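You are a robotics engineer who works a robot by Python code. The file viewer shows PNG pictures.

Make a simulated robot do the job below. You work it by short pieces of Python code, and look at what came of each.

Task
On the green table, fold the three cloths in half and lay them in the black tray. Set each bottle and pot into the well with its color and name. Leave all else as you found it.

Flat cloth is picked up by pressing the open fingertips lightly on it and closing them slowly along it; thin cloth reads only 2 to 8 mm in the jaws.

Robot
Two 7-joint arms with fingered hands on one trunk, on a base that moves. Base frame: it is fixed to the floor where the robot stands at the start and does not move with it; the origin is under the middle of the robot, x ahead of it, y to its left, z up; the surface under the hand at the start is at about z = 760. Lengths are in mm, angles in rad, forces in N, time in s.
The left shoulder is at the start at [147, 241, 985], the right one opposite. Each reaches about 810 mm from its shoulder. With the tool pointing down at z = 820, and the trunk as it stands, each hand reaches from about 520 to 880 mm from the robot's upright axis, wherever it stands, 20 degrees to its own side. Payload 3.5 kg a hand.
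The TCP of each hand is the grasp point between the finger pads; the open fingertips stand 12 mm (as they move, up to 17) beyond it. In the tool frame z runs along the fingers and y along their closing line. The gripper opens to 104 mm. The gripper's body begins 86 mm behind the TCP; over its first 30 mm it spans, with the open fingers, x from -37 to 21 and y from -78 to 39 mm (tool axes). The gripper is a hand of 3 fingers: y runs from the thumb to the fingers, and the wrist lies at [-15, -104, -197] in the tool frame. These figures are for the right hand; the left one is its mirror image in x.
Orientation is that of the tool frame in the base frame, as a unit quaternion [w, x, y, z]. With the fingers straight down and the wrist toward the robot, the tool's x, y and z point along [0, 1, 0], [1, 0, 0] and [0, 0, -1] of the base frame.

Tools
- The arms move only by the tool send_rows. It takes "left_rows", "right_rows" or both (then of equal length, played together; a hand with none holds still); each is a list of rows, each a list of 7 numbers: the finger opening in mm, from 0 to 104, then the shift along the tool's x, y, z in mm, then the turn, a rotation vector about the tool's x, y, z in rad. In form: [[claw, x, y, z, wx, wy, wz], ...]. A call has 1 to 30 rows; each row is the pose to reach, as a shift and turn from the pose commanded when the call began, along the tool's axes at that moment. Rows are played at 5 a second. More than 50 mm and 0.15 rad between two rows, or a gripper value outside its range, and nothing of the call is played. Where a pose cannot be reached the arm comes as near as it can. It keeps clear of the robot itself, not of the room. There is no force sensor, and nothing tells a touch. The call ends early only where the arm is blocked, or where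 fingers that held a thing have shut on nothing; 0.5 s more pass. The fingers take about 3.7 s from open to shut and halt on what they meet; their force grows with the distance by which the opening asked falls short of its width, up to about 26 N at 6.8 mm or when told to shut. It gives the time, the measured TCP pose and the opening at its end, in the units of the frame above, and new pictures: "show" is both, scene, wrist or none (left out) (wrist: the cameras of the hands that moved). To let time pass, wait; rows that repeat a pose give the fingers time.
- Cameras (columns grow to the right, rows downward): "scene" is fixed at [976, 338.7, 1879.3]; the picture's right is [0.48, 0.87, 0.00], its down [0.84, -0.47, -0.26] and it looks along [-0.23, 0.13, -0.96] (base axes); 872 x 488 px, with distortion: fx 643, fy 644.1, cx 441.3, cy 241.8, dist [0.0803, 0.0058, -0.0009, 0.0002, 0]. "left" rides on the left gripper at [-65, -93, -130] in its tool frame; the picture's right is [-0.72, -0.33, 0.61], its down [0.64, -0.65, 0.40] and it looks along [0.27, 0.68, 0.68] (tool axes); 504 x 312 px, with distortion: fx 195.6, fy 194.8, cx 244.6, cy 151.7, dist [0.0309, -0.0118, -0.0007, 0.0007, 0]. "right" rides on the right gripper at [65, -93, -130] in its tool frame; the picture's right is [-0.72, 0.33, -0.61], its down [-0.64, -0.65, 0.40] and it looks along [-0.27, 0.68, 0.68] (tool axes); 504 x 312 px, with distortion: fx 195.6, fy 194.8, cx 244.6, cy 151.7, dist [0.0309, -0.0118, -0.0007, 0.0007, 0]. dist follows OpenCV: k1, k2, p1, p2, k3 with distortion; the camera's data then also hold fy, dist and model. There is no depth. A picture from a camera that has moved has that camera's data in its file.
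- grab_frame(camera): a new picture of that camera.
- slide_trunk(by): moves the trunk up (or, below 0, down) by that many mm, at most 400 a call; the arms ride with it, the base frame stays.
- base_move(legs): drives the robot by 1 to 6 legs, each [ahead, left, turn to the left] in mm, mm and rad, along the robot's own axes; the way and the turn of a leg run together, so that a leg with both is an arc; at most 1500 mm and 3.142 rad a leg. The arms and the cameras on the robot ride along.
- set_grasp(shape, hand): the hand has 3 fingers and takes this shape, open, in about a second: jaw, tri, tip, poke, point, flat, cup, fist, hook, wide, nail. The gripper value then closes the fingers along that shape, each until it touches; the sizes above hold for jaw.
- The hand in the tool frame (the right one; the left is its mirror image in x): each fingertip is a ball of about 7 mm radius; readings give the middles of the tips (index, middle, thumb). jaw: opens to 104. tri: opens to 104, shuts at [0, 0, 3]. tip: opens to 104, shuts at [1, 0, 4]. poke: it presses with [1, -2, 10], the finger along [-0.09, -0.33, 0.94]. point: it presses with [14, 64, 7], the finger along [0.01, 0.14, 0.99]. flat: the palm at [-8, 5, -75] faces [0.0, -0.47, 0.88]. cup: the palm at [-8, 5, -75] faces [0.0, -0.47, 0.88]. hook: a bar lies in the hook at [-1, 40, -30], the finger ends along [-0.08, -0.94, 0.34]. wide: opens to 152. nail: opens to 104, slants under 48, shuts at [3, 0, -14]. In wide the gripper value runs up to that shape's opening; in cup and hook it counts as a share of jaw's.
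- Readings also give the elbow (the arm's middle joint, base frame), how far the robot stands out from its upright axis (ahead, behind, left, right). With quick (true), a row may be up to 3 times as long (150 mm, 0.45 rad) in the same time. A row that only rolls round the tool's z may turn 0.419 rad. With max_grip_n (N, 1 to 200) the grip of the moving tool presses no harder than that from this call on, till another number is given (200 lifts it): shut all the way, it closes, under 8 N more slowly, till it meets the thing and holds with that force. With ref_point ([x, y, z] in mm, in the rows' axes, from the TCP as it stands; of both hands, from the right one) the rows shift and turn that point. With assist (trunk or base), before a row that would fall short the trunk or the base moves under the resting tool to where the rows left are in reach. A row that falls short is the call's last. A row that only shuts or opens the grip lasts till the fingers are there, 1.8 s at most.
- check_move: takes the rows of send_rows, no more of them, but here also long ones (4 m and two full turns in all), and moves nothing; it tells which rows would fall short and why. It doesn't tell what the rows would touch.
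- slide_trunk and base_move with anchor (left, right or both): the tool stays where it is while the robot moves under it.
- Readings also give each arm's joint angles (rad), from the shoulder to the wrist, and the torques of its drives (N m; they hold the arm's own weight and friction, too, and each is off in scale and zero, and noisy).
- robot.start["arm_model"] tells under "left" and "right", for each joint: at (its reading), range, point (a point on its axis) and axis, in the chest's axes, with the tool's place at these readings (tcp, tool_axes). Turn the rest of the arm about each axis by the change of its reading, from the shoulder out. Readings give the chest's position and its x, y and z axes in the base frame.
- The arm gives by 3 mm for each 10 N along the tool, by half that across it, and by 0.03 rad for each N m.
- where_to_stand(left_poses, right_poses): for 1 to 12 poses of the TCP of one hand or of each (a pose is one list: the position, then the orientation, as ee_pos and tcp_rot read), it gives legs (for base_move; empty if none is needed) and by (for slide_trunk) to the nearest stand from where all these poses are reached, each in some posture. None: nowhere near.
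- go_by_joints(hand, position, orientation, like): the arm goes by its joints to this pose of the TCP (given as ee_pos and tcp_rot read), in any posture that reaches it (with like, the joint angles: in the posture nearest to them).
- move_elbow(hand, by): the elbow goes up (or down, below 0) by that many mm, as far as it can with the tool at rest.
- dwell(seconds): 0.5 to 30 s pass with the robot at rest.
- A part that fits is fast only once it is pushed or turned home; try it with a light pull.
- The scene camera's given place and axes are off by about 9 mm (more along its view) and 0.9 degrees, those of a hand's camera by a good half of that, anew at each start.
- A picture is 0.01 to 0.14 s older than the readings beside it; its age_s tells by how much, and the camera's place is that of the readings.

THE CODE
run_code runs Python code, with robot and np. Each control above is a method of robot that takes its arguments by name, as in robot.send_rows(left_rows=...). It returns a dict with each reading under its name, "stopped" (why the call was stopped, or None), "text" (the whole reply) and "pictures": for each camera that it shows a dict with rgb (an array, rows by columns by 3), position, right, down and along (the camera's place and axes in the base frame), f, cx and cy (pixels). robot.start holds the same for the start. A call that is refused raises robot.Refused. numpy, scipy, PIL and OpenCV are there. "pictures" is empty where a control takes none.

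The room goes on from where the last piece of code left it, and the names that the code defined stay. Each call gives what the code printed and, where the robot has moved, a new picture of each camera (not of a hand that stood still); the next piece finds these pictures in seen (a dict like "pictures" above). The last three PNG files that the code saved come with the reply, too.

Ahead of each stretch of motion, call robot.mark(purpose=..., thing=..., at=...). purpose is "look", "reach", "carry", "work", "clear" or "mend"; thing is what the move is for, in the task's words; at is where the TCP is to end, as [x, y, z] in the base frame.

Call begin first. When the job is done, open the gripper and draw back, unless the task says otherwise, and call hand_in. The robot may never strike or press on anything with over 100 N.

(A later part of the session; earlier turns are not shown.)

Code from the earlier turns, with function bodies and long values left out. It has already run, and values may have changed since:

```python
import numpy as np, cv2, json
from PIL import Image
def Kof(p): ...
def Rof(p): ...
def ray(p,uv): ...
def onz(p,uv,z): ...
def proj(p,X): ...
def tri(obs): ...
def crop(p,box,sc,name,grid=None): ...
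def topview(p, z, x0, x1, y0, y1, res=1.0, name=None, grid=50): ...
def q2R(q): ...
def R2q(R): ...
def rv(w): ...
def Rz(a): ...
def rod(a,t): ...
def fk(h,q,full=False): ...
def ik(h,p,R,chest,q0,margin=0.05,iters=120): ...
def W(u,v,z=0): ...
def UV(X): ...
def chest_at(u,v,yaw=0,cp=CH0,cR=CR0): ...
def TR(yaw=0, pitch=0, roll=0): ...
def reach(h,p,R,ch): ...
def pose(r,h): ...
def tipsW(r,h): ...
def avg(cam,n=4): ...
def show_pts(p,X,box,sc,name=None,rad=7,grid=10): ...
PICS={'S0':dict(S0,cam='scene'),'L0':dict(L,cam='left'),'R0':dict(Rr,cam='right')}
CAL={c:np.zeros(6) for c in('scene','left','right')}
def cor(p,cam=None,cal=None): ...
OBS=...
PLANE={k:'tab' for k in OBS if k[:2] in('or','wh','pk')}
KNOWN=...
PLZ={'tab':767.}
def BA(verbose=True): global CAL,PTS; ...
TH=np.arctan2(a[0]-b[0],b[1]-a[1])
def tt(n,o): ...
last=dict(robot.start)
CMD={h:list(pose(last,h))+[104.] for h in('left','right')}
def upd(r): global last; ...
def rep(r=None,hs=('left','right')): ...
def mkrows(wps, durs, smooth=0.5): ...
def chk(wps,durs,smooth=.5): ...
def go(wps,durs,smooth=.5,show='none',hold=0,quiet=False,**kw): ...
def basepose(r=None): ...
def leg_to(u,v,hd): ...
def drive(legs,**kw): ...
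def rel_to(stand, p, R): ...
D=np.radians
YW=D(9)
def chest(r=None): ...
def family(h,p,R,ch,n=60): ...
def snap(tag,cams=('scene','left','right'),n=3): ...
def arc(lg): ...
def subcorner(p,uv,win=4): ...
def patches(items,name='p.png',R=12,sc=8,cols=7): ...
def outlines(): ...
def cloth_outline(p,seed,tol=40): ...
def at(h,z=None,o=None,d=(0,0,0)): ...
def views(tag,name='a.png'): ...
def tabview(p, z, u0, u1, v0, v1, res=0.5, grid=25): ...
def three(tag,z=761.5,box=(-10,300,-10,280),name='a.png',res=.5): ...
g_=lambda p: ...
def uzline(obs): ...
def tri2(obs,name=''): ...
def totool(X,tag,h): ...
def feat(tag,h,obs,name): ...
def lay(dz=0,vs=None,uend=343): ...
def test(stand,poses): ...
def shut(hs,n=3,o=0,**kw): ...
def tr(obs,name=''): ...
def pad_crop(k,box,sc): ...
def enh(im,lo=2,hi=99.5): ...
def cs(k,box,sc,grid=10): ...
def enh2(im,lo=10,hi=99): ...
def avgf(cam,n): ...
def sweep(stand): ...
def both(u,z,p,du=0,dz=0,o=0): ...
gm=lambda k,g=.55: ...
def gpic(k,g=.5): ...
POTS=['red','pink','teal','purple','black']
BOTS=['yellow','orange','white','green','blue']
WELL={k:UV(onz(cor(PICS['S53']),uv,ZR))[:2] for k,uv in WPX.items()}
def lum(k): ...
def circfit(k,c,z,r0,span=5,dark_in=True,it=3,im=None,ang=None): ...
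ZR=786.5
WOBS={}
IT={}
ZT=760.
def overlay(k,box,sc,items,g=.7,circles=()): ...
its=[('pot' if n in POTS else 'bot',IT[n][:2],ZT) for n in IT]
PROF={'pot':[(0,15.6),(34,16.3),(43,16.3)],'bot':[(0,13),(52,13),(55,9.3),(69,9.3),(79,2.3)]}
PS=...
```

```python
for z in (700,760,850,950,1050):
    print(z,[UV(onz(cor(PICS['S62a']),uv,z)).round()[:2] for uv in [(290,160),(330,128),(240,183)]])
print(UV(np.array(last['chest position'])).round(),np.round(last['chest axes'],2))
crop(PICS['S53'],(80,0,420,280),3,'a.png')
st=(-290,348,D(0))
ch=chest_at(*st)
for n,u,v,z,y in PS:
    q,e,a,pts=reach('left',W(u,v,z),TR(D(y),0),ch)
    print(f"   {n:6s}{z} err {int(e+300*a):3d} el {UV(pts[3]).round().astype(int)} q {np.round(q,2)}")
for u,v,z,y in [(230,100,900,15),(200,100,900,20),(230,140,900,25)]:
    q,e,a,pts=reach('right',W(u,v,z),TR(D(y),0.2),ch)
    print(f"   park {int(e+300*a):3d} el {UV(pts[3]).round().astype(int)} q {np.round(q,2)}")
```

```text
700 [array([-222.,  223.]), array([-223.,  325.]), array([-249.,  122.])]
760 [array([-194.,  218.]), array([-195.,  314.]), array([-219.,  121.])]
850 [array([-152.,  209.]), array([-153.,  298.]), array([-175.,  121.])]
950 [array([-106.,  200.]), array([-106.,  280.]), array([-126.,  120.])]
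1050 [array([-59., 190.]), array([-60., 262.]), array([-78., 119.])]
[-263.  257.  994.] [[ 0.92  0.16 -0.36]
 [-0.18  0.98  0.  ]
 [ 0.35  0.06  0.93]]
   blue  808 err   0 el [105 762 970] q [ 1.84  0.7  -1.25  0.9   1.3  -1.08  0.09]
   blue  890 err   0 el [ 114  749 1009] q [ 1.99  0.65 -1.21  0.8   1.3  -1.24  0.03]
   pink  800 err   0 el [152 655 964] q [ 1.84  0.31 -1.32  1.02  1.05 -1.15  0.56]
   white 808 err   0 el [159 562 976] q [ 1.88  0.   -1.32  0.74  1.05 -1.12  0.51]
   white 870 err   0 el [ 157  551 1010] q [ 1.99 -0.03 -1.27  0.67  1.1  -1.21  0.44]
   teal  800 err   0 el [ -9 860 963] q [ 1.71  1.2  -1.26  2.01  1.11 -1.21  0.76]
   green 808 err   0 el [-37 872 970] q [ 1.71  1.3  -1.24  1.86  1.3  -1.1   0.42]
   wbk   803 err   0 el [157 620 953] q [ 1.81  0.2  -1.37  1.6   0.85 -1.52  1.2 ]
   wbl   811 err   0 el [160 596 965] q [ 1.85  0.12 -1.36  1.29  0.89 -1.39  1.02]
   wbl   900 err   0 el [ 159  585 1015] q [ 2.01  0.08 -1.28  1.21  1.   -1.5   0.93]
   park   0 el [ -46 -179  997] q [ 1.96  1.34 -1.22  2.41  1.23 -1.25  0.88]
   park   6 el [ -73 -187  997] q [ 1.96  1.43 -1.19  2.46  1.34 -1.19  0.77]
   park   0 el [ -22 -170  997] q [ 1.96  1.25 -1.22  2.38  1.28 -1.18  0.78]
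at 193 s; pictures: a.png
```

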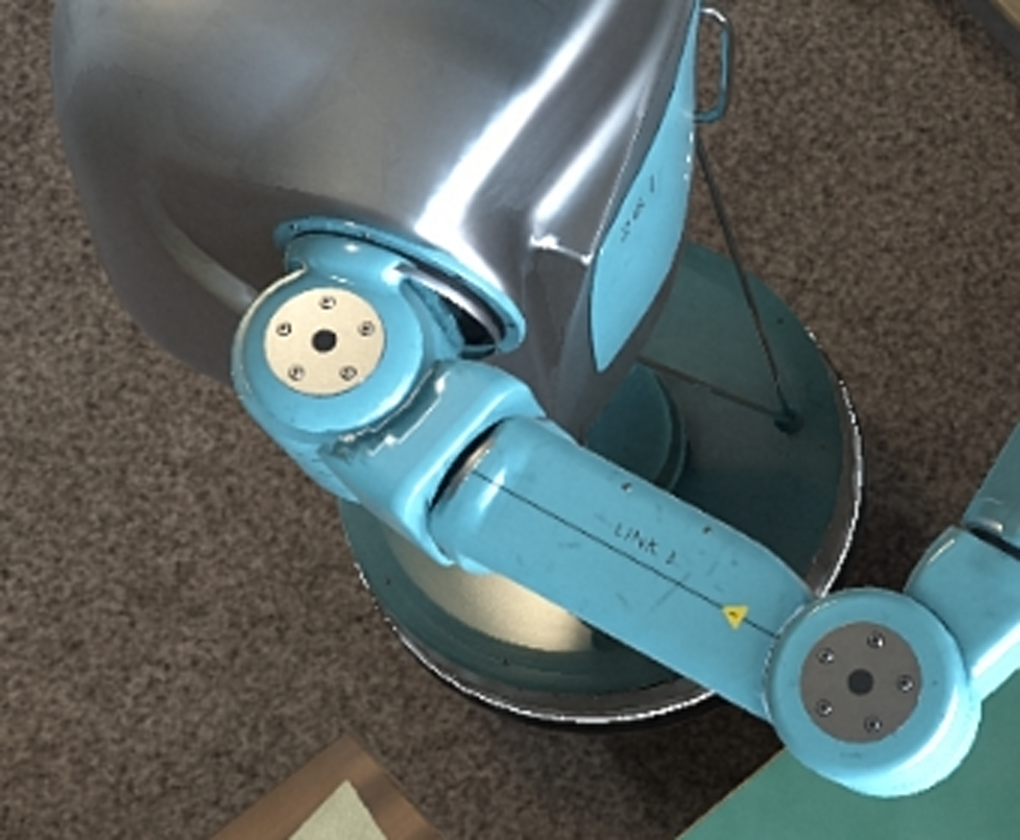

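```python
S4=(-290,348,0.)
b,a=basepose();dA=(TH+S4[2])-a;b1=W(S4[0],S4[1],0)
def pre(p,R): return Rz(-dA)@(p-b1)+np.r_[b[:2],0],Rz(-dA)@R
pl,Rl_=pre(W(478,462,872),TR(D(-10),0));pr,Rr_=pre(W(250,70,900),TR(D(12),.2))
print(UV(pl).round(),UV(pr).round())
robot.mark(purpose='reach',thing='pink WAX pot',at=W(478,462,872).tolist())
r=go({'left':[((CMD['left'][0]+pl)/2+[0,0,3],TR(D(-8),.2),48),(pl,Rl_,48)],'right':[(W(275,30,895),TR(YW,.2),40),(pr,Rr_,60)]},[.8,.9])
r=drive([arc(leg_to(*S4))])
snap('63')
```

```text
[376. 347. 872.] [134. -37. 900.]
t 195.9 stopped None chest [369.1, 361.3, 993.6] base [239.3, 338.1, 0.174]
left uvz [375.6 345.8 870.1] err [-0.8 -1.1 -1.9] rot [-0.003  0.    -0.001] w 45.5 tips [[-6.8, 30.1, 4.3], [11.2, 31.6, 3.6], [0.1, -31.7, 2.9]] elbow [  62.  549. 1001.] q [1.957, 0.3, -1.299, 1.044, 1.108, -1.269, 0.562] tq [18.61, -0.47, 4.06, 0.41, -0.12, 0.43, 0.07]
right uvz [135.  -36.9 897. ] err [ 0.8 -0.4 -3. ] rot [-0.002  0.006 -0.004] w 58.0 tips [[5.8, 35.9, 4.9], [-10.2, 36.8, 3.2], [0.3, -36.9, 3.3]] elbow [-181. -279.  991.] q [1.841, 1.386, -1.133, 2.339, 1.218, -1.208, 0.803] tq [6.85, 0.52, 5.76, -1.34, -0.37, 0.52, 0.01]
base uv [-284.5  347.9    0. ] hd -0.03
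t 197.4 stopped None chest [455.3, 473.2, 993.6] base [329.4, 446.2, 0.21]
left uvz [479.8 459.1 869.8] err [-0.8 -1.1 -1.9] rot [-0.001  0.001 -0.001] w 45.5 tips [[-6.8, 30.1, 4.3], [11.2, 31.6, 3.6], [0.1, -31.7, 2.9]] elbow [ 158.  651. 1001.] q [1.957, 0.298, -1.299, 1.044, 1.107, -1.269, 0.564] tq [17.95, 0.45, 4.3, 1.1, -0.1, 0.54, 0.06]
right uvz [253.2  68.7 897.1] err [ 0.8 -0.3 -3. ] rot [-0.     0.008 -0.003] w 58.0 tips [[5.8, 35.9, 4.9], [-10.2, 36.8, 3.2], [0.3, -36.9, 3.3]] elbow [ -54. -184.  991.] q [1.843, 1.382, -1.133, 2.335, 1.218, -1.211, 0.803] tq [6.4, 0.78, 5.29, -0.62, -0.48, 0.59, 0.03]
at 197 s; pictures: scene, right, left
```

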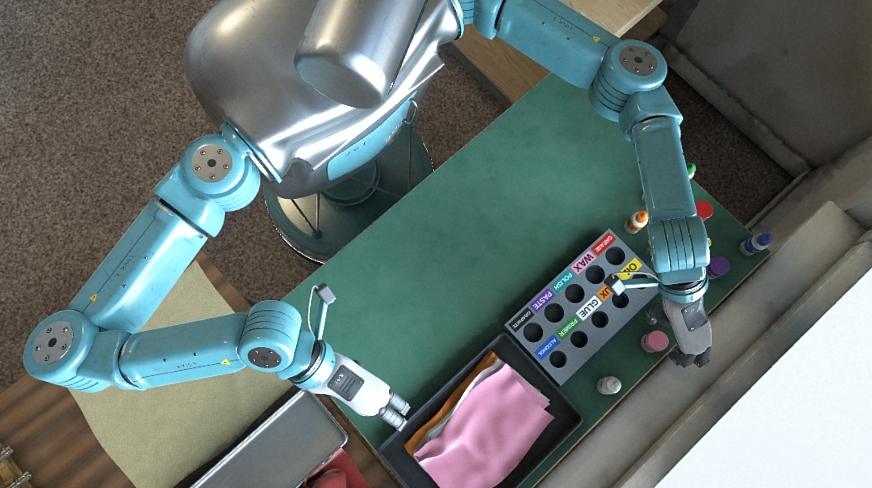

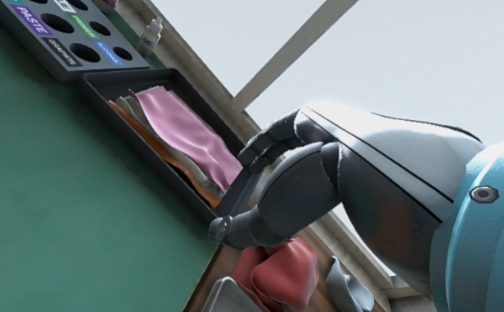

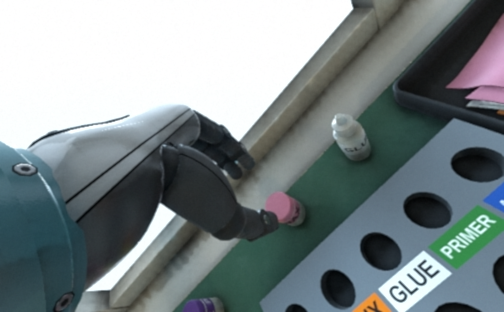

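```python
def addwells(k,tol=.45):
    out=[]
    for n in POTS+BOTS:
        f=circfit(k,WELL[n],ZR,17 if n in POTS else 14.5,span=4)
        if f is None or f[2]>tol or f[3]<.05: continue
        WOBS.setdefault(n,[]).append((k,proj(cor(PICS[k]),W(*f[0],ZR)),.15 if k[0]=='S' else .3))
        out.append(f"{n[:3]} {(f[0]-WELL[n]).round(1)} r{f[1]:.1f}")
    print(k,'; '.join(out))
for k in('L63','R63'): addwells(k)
CAL0={k:v.copy() for k,v in CAL.items()};OBS0=dict(OBS)
for n,o in WOBS.items():
    o=[(k,uv,sg if k[0]=='S' or k[1:]=='63' else .5) for k,uv,sg in o if k!='S62a']
    OBS['w_'+n]=o;PLANE['w_'+n]='rack'
PLZ['rack']=786.5
BA(False)
for n in POTS+BOTS: print(n,UV(PTS['w_'+n]).round(1),[(k,(proj(cor(PICS[k]),PTS['w_'+n])-uv).round(1).tolist()) for k,uv,_ in OBS['w_'+n] if k in('S53','L63','L55','R63')])
for k,Xk,uv,sg in KNOWN: print(k,(proj(cor(PICS[k]),Xk)-uv).round(1),sg)
its=[('pot' if n in POTS else 'bot',IT[n][:2],ZT) for n in IT]
Image.fromarray(overlay('L63',(220,100,504,312),5,its,circles=[(WELL[n],ZR,17 if n in POTS else 14.5) for n in WELL])).save('a.png')
```

```text
L63 gre [-0.6 -0.6] r14.4
R63 pur [-0.7  0.6] r16.7; bla [-0.5  0.2] r16.6; gre [-1.3  0.3] r14.0; blu [-1.   0.1] r13.9
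cost 18.4 n 138
scene [ 0.32 -0.69 -0.79] [ 6.4 -2.1 -5.8]
left [ 0.23 -0.19 -0.  ] [-2.7  0.4 -6.8]
right [ 0.02 -0.8   0.13] [-0.2  1.8 -1.8]
{'tab': (np.float64(761.8), np.float64(0.9)), 'rack': (np.float64(787.3), np.float64(0.7))}
red [337.9 525.8 787.2] [('S53', [0.0, -0.0])]
pink [337.5 475.9 787.3] [('S53', [0.0, 0.0])]
teal [337.9 425.8 787.3] [('S53', [0.0, 0.0])]
purple [338.  375.7 787.3] [('S53', [-0.0, 0.0]), ('L55', [-0.1, -0.2]), ('R63', [-0.1, 0.0])]
black [338.1 325.8 787.2] [('L55', [-0.1, -0.1]), ('R63', [-0.1, -0.0])]
yellow [397.6 526.1 787.3] []
orange [397.9 475.9 787.2] [('S53', [0.0, -0.0]), ('L55', [-0.0, -0.1])]
white [397.7 426.  787.3] []
green [397.9 375.8 787.3] [('S53', [-0.0, -0.1]), ('L55', [-0.0, 0.1]), ('L63', [-0.1, -0.0]), ('R63', [0.1, 0.1])]
blue [397.9 325.8 787.3] [('S53', [0.0, -0.0]), ('L55', [-0.0, 0.1]), ('R63', [0.0, 0.1])]
S0 [-0.1 -1. ] 1.0
S0 [-0.5 -0.3] 1.5
S0 [-0.6 -0.8] 1.0
S0 [-0.  -0.2] 1.2
L0 [-0.4  0.5] 1.0
R0 [-0.  -0.1] 1.0
at 197 s; pictures: a.png
```

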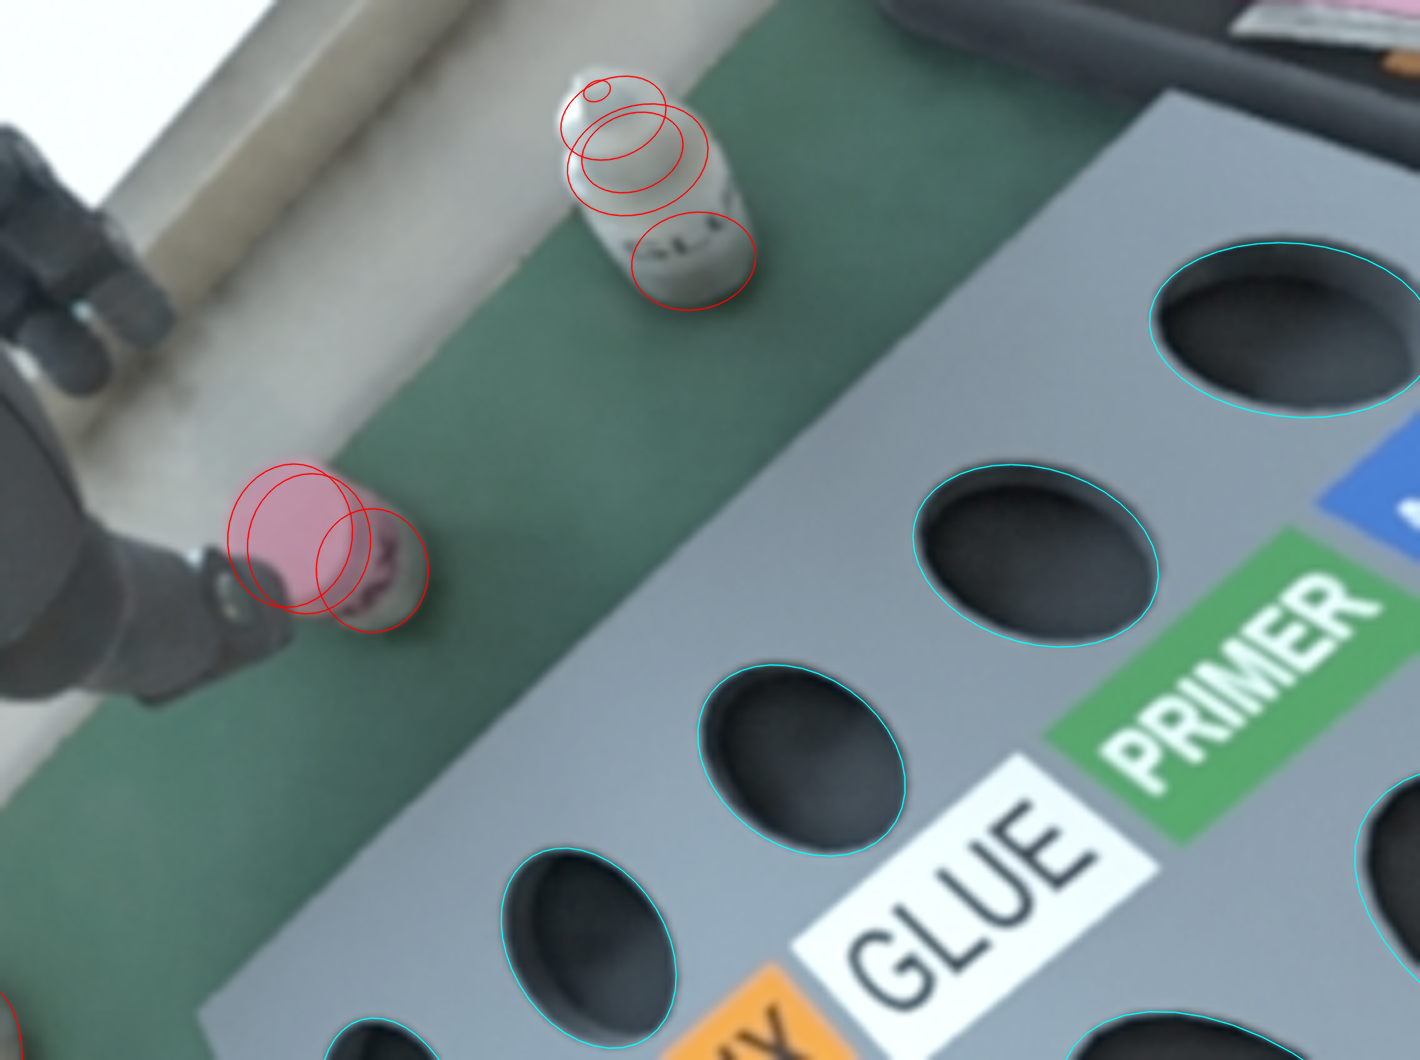

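```python
ZR=787.3;ZT=760.3
for i,k in enumerate(POTS): WELL[k]=np.array([337.9,525.8-50*i])
for i,k in enumerate(BOTS): WELL[k]=np.array([397.9,525.85-50*i])
IOBS=dict(green=[('R53',(191.2,9.5)),('L54',(258.6,136)),('S62a',(691.8,165.8))],
blue=[('R53',(238,15.3)),('L50',(152.5,77.2)),('L54',(266.8,89.6)),('S62a',(769,237))],
yellow=[('R53',(253.7,49)),('L50',(182,51.3)),('L54',(293.2,86)),('S62a',(708,240.5))],
orange=[('R53',(250,78)),('L50',(214.3,35.7)),('L54',(315,104.3)),('S62a',(645,213.3))],
white=[('R54',(323.2,252.5)),('S62a',(617,382.9)),('L63',(337.7,116))],
teal=[('R53',(205,64)),('R50',(233.7,33.7)),('L50',(207.7,92.5)),('L54',(294.7,137.5)),('S62a',(658.2,191.6))],
red=[('R53',(213.3,42.8)),('L50',(184,94)),('L54',(281.2,120)),('S62a',(703.2,209.2))],
black=[('L54',(325.3,96.3)),('S62a',(662.4,248))],pink=[('L62',(177.5,273)),('S62a',(658,340.4)),('L63',(277.5,205.8))])
for n,o in IOBS.items(): IT[n]=tr(o,n)
IT['purple']=UV(onz(cor(PICS['S62a']),(719.3,265.3),803.3));print(IT['purple'])
its=[('pot' if n in POTS else 'bot',IT[n][:2],ZT) for n in IT]
cs=[(WELL[n],z,17 if n in POTS else 14.5) for n in WELL for z in (ZR,772,765)]
a=overlay('L63',(305,140,504,312),6,its,g=.4,circles=cs)
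Image.fromarray(a).save('a.png')
Image.fromarray(overlay('L63',(250,100,390,240),7,its)).save('b.png')
```

```text
green [314.2 718.4 839.8] [array([0.7, 0.7]), array([0. , 0.3]), array([ 0.4, -0.4])]
blue [484.4 718.9 838.2] [array([0.7, 0.8]), array([-0.1, -0.2]), array([-0.1,  0.6]), array([ 0.7, -0.4])]
yellow [422.6 639.7 838.7] [array([-0. ,  0.9]), array([-0.7, -0.7]), array([-0.1,  0.5]), array([ 0.4, -0. ])]
orange [320.4 596.1 840.5] [array([0.8, 0.3]), array([-0.3,  0.1]), array([-0.3,  0.7]), array([0.1, 0.1])]
white [483.2 358.7 841.2] [array([0.1, 0.2]), array([ 0.2, -0. ]), array([0. , 0.1])]
teal [307.7 658.8 803.4] [array([0.3, 0.3]), array([-0. ,  0.2]), array([ 0. , -0.1]), array([-0.8,  0.2]), array([-0.2,  0.4])]
red [381.9 693.  803.3] [array([0.4, 0.2]), array([-0.1,  0. ]), array([-0.2,  0.3]), array([-0. ,  0.2])]
black [382.8 589.5 804.1] [array([ 0., -0.]), array([ 0., -0.])]
pink [485.1 468.1 803.4] [array([ 0.3, -0.2]), array([-0.1, -0.5]), array([-0.4, -0.3])]
[467.30347931 638.39777909 803.3       ]
at 197 s; pictures: a.png, b.png
```

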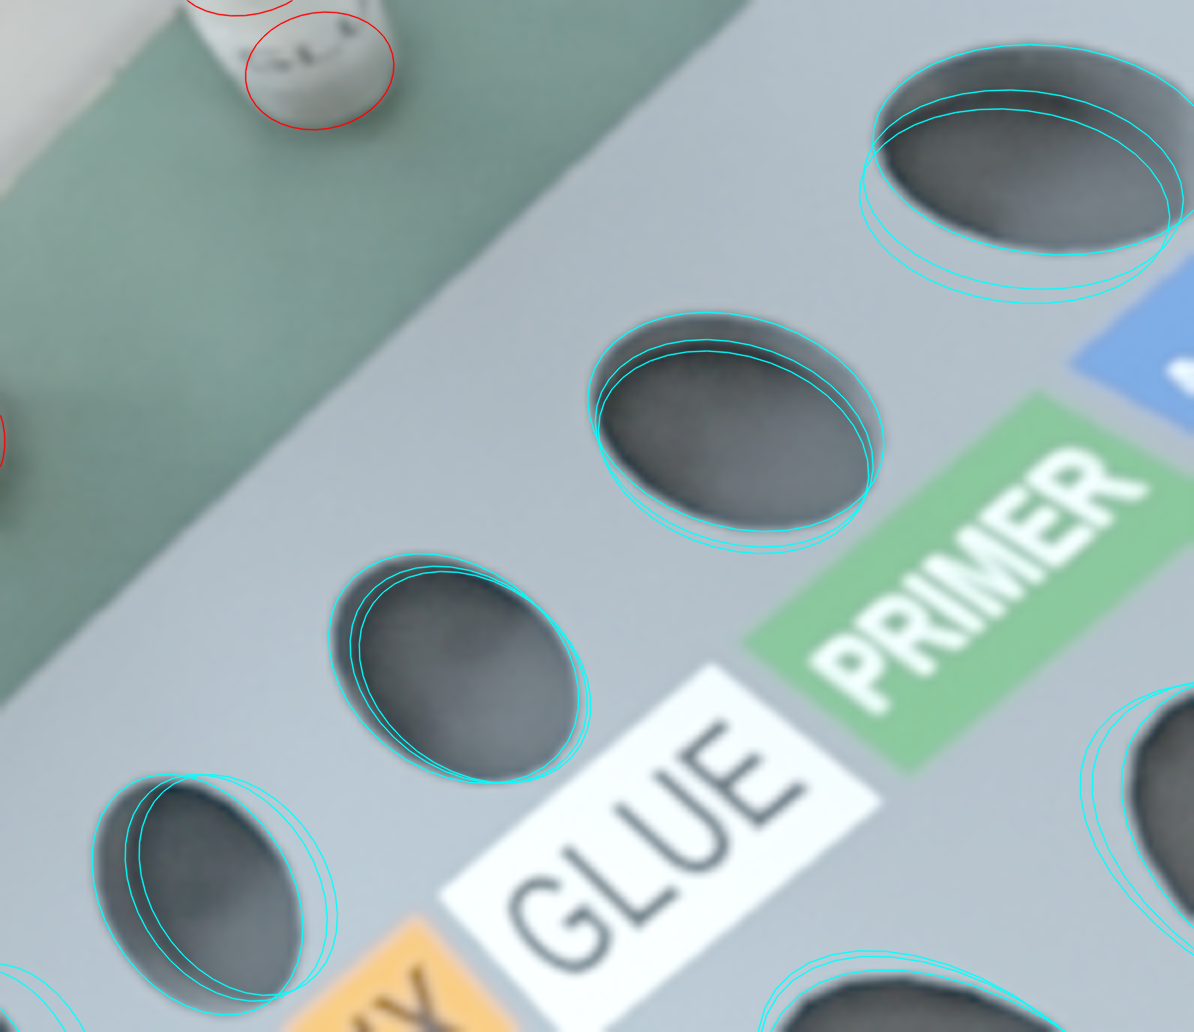

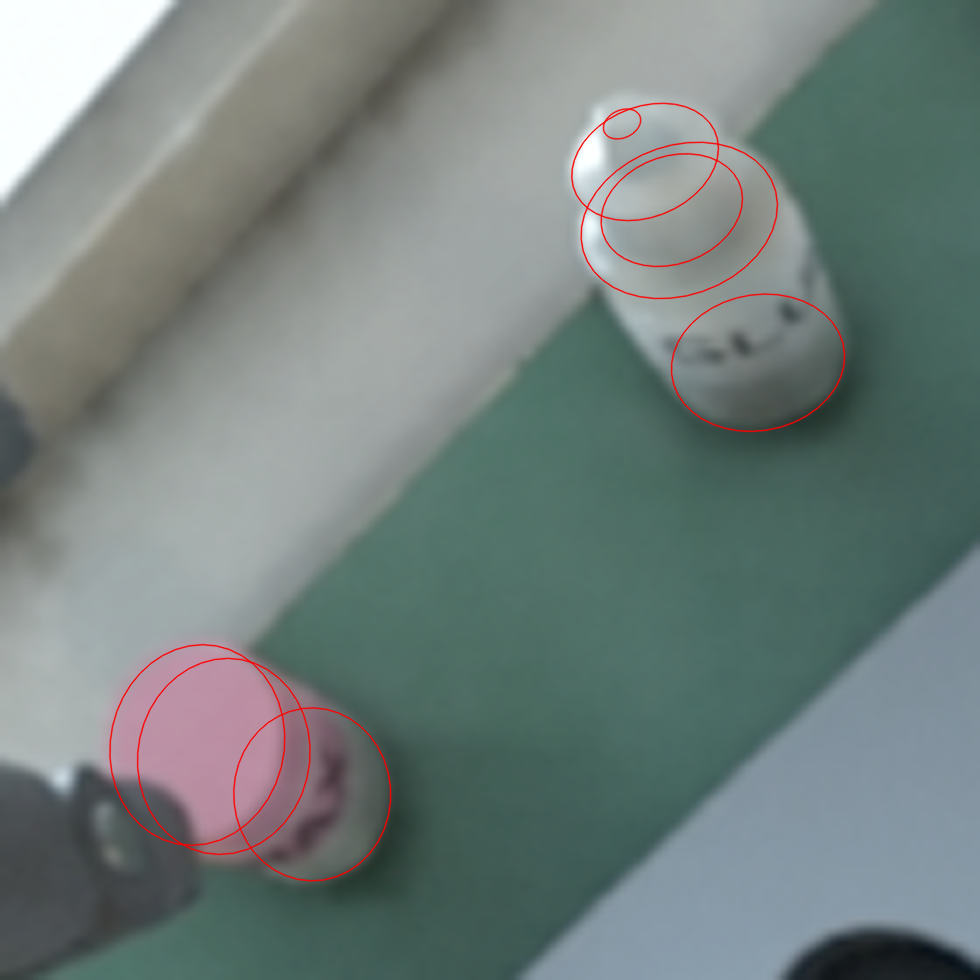

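```python
GOFF=np.array([2.2,.5,0])   # item axis in the tool frame
def tcp_for(c,z,R,off=None):
    o=R@(GOFF if off is None else off);p=W(c[0],c[1],z);return p-np.r_[o[:2],0]
def errL(): return pose(last,'left')[0]-CMD['left'][0]
def itemtool(n,z=797):
    p,R=pose(last,'left');return (R.T@(W(IT[n][0],IT[n][1],z)-p)).round(1)
Rg=TR(D(-10),0)
pg=tcp_for(IT['pink'],801,Rg)+Rz(TH)@np.array([.5,.8,.3])
robot.mark(purpose='reach',thing='pink WAX pot',at=pg.tolist())
r=go({'left':[(pg+[0,0,35],Rg,48),(pg,Rg,48)]},[.6,.8])
print(itemtool('pink'))
snap('64')
its=[('pot' if n in POTS else 'bot',IT[n][:2],ZT) for n in IT]
Image.fromarray(np.hstack([overlay('L64',(200,130,340,270),6,its),overlay('S64',(610,280,715,385),8,its)])).save('a.png')
```

```text
t 199.7 stopped None chest [455.6, 473.6, 993.6] base [329.8, 446.7, 0.21]
left uvz [484.5 465.9 799.5] err [-0.2 -0.9 -1.8] rot [-0.001  0.001  0.002] w 45.5 tips [[-6.8, 30.1, 4.3], [11.2, 31.6, 3.6], [0.1, -31.7, 2.9]] elbow [157. 659. 963.] q [1.829, 0.325, -1.318, 1.066, 1.03, -1.161, 0.588] tq [18.0, 0.8, 4.13, 0.98, -0.12, 0.66, 0.07]
[2.3 0.2 2.5]
at 200 s; pictures: scene, left, a.png
```

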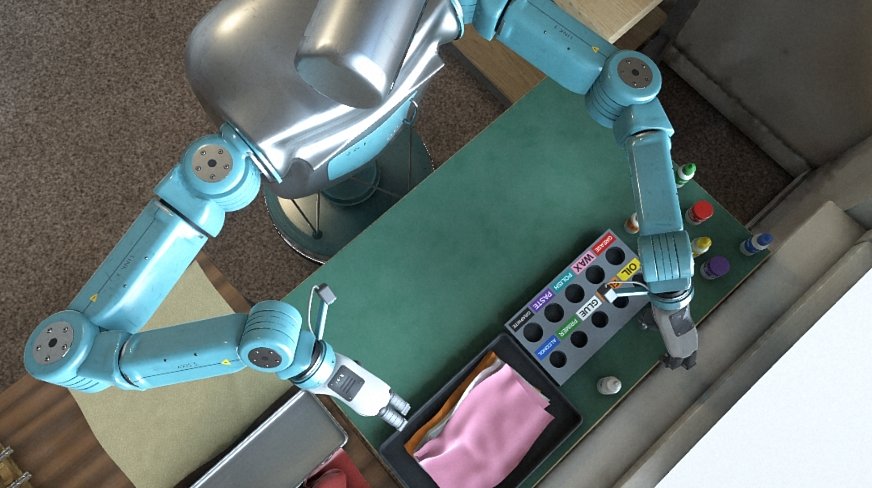

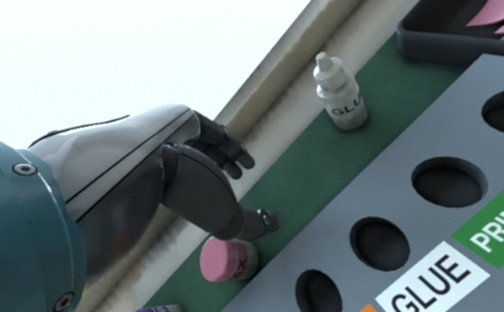

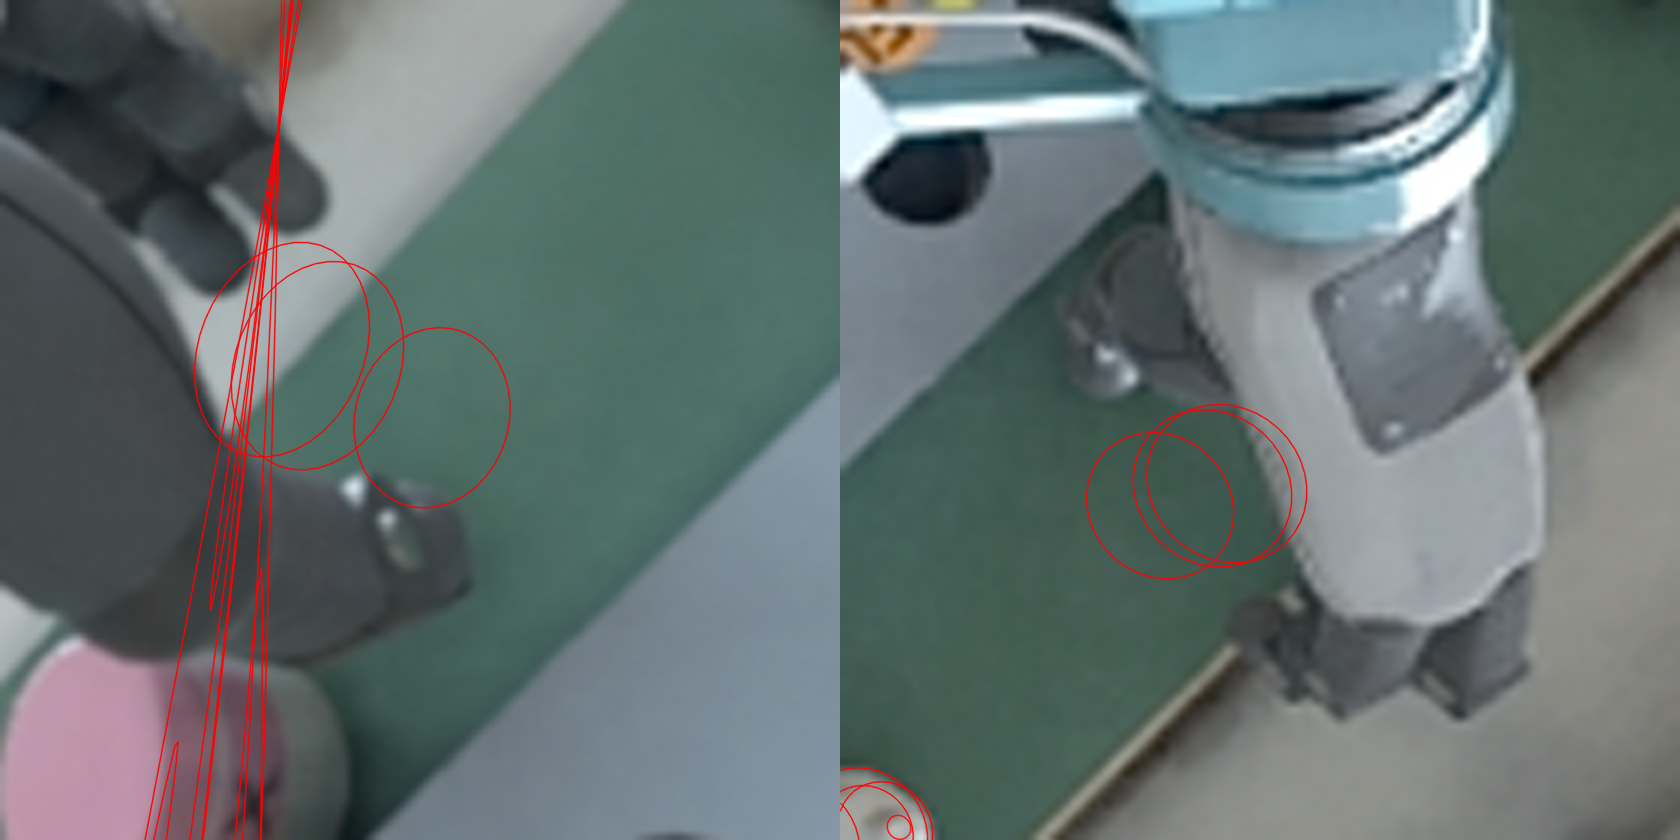

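```python
def overlay(k,box,sc,items,g=.7,circles=()):
    im=crop(gm(k,g),box,sc,None);p=cor(PICS[k]);th=np.linspace(0,2*np.pi,40)
    def dr(c,z,r,col):
        X=np.array([W(c[0]+r*np.cos(t),c[1]+r*np.sin(t),z) for t in th]);d=X-p['position']
        if ((d@np.array(p['along']))/np.linalg.norm(d,axis=1)).min()<.5: return
        uv=proj(p,X);q=((uv-np.array(box[:2])+.5)*sc-.5)
        if np.abs(q).max()<1e4: cv2.polylines(im,[(q*16).round().astype(np.int32)],False,col,1,cv2.LINE_AA,4)
    for kind,c,z0 in items:
        for h,r in PROF[kind]: dr(c,z0+h,r,(255,0,0))
    for c,z,r in circles: dr(c,z,r,(0,255,255))
    return im
c=UV(onz(cor(PICS['L64']),(213.3,259),803.4));print(c)
its=[('pot' if n in POTS else 'bot',(IT[n] if n!='pink' else c)[:2],ZT) for n in IT]
Image.fromarray(np.hstack([overlay('L64',(130,200,290,312),7,its),overlay('L64',(300,40,380,152),7,its)])).save('a.png')
Image.fromarray(overlay('S64',(580,150,790,410),5,its)).save('b.png')
print(last['text'])
```

```text
[459.03725399 527.56298242 803.4       ]
time_s: 199.7
left_ee_pos: [1056.8, 722.3, 799.5]
left_tcp_rot: [0.0, 0.695, 0.719, 0.001]
left_width: 45.5
left_shape: jaw
left_fingertips: [[-6.8, 30.1, 4.3], [11.2, 31.6, 3.6], [0.1, -31.7, 2.9]]
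left_joint angles: [1.829, 0.325, -1.318, 1.066, 1.03, -1.161, 0.588]
left_joint torques: [18.0, 0.8, 4.13, 0.98, -0.12, 0.66, 0.07]
left_elbow: [696.0, 843.0, 963.0]
right_ee_pos: [913.9, 285.9, 897.2]
right_tcp_rot: [0.051, 0.54, 0.836, 0.086]
right_width: 58.0
right_shape: jaw
right_fingertips: [[5.8, 35.9, 4.9], [-10.2, 36.8, 3.2], [0.3, -36.9, 3.3]]
right_joint angles: [1.843, 1.382, -1.133, 2.335, 1.218, -1.211, 0.803]
right_joint torques: [6.07, 0.14, 5.09, -0.8, -0.49, 0.64, 0.0]
right_elbow: [667.0, -25.0, 991.0]
left joints allow a turn about the tool's z of: [0.698, -1.047]
trunk travel left (down, up): [-88.0, 666.0]
robot x, y, heading: [329.8, 446.7, 0.21]
stands out: [840.0, 240.0, 380.0, 600.0]
chest position: [455.6, 473.6, 993.6]
chest axes: [[0.9138, 0.1966, -0.3555], [-0.2103, 0.9776, 0.0], [0.3475, 0.0747, 0.9347]]
at 200 s; pictures: a.png, b.png
```

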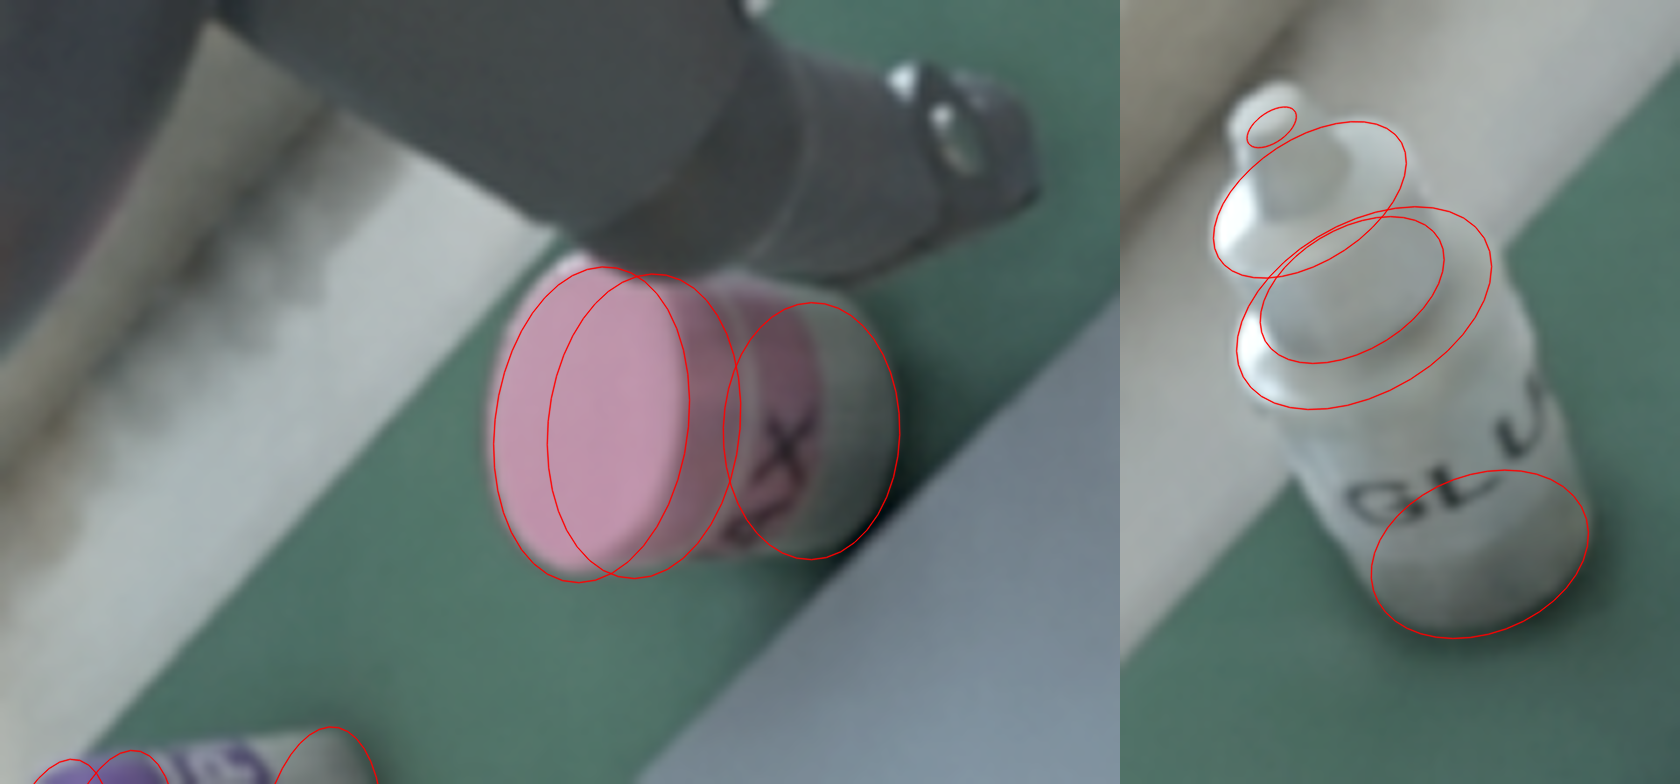

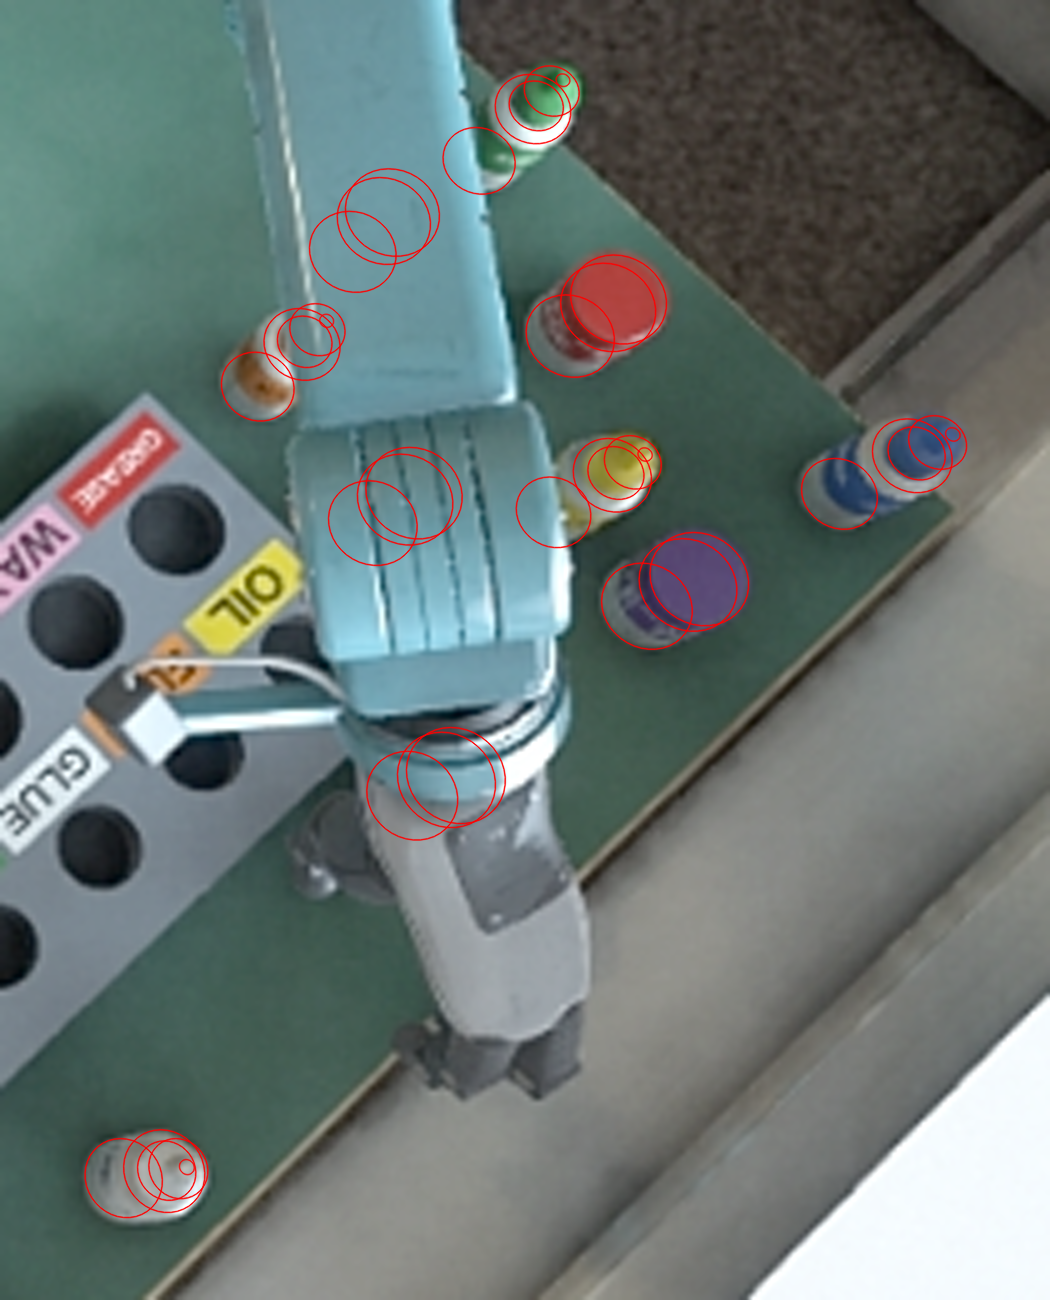

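```python
IT['pink']=UV(onz(cor(PICS['L64']),(212.6,257.6),803.4));print(IT['pink'])
Rg=TR(D(-10),0)
FF=Rz(TH)@np.array([.3,.9,1.7])
pg=tcp_for(IT['pink'],801.3,Rg)+FF
robot.mark(purpose='mend',thing='pink WAX pot',at=pg.tolist())
p0=CMD['left'][0]
r=go({'left':[(np.r_[p0[:2],829],Rg,48),(np.r_[pg[:2],829],Rg,44),(np.r_[pg[:2],820],Rg,44),(pg,Rg,44)]},[.5,.8,.3,.5],smooth=.4)
print(itemtool('pink'))
snap('65')
def its_(): return [('pot' if n in POTS else 'bot',IT[n][:2],ZT) for n in IT]
Image.fromarray(overlay('L65',(190,120,350,280),6,its_())).save('a.png')
```

```text
[460.43730041 527.75837788 803.4       ]
t 202.6 stopped None chest [455.2, 473.5, 994.5] base [329.8, 446.7, 0.21]
left uvz [459.4 526.  801.7] err [-0.4 -0.5 -1.3] rot [-0.001  0.001  0.002] w 43.9 tips [[-6.8, 30.1, 4.3], [11.6, 29.3, 4.4], [0.1, -31.7, 2.9]] elbow [134. 720. 959.] q [1.799, 0.541, -1.3, 1.297, 1.056, -1.182, 0.592] tq [16.65, 0.05, 4.68, 0.8, -0.18, 0.65, -0.01]
[1.9 0.7 4.7]
at 203 s; pictures: scene, left, a.png
```

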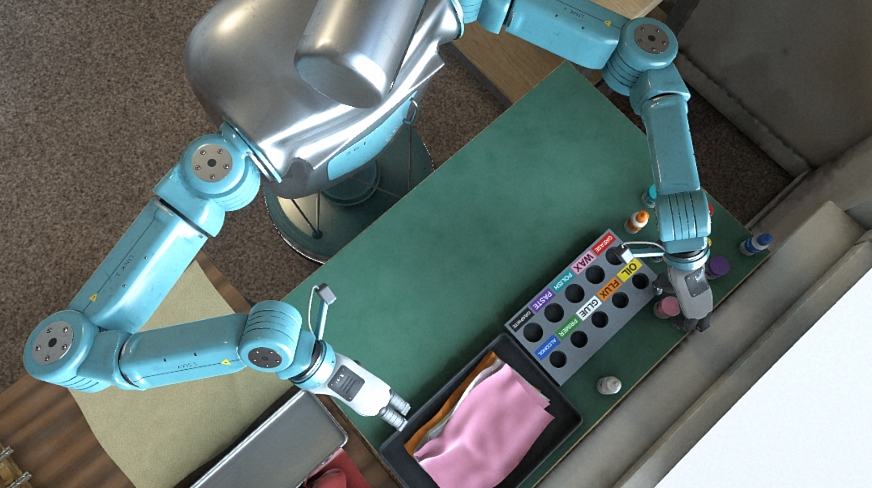

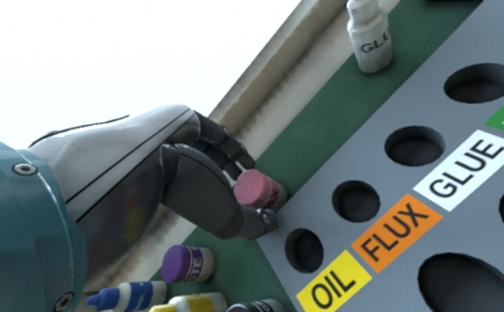

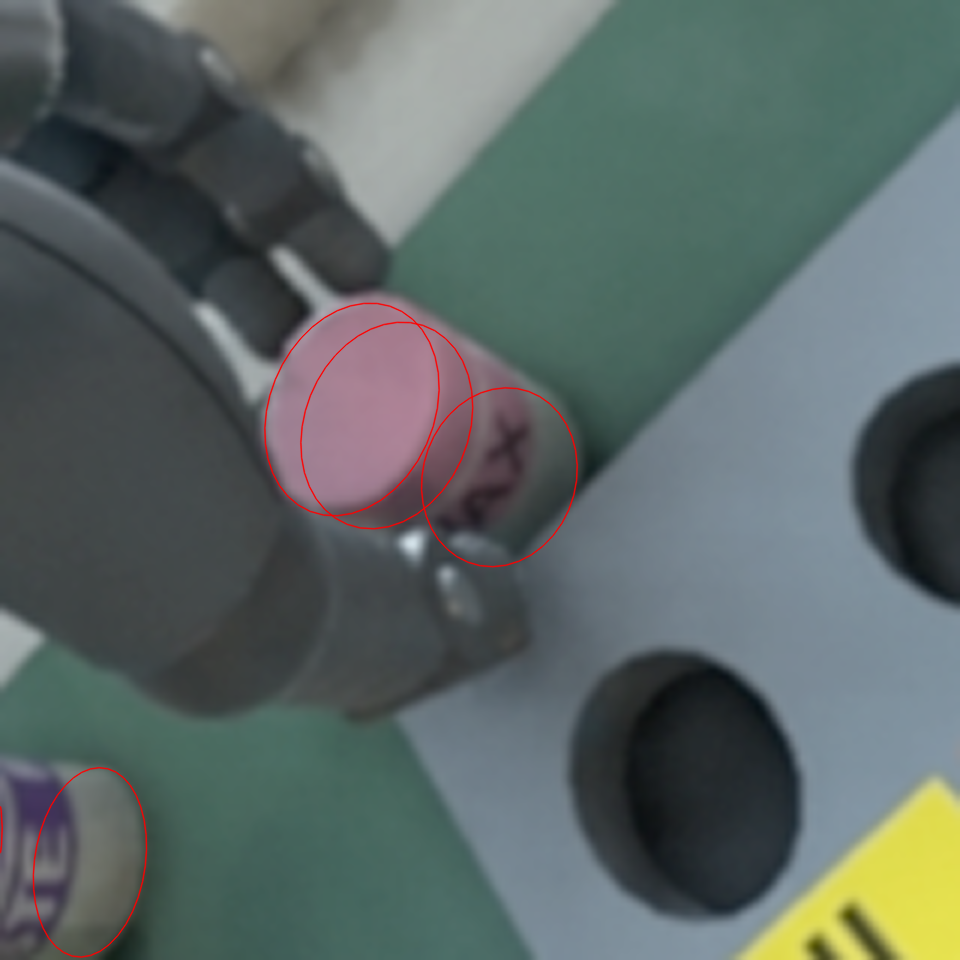

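```python
r=shut(['left'],n=1,max_grip_n=10)
print(r['text'][:300])
snap('66',('left','scene'))
Image.fromarray(overlay('L66',(190,120,350,280),6,its_())).save('a.png')
```

```text
t 204.1 stopped None chest [455.3, 473.5, 994.4] base [329.8, 446.7, 0.21]
left uvz [459.6 525.6 801.3] err [-0.3 -1.  -1.7] rot [-0.001  0.001  0.002] w 26.0 tips [[-5.8, 19.1, 3.8], [10.8, 18.8, 3.7], [0.2, -22.0, 3.0]] elbow [134. 720. 959.] q [1.799, 0.539, -1.3, 1.295, 1.056, -1.182, 0.592] tq [17.27, 0.69, 4.95, 0.78, -0.14, 0.6, 0.03]
time_s: 204.1
left_ee_pos: [1019.9, 775.5, 801.3]
left_tcp_rot: [0.0, 0.695, 0.719, 0.001]
left_width: 26.0
left_shape: jaw
left_fingertips: [[-5.8, 19.1, 3.8], [10.8, 18.8, 3.7], [0.2, -22.0, 3.0]]
left_joint angles: [1.799, 0.539, -1.3, 1.295, 1.056, -1.182, 0.592]
left_joint torques: [17.27, 0.69
at 204 s; pictures: scene, left, a.png
```

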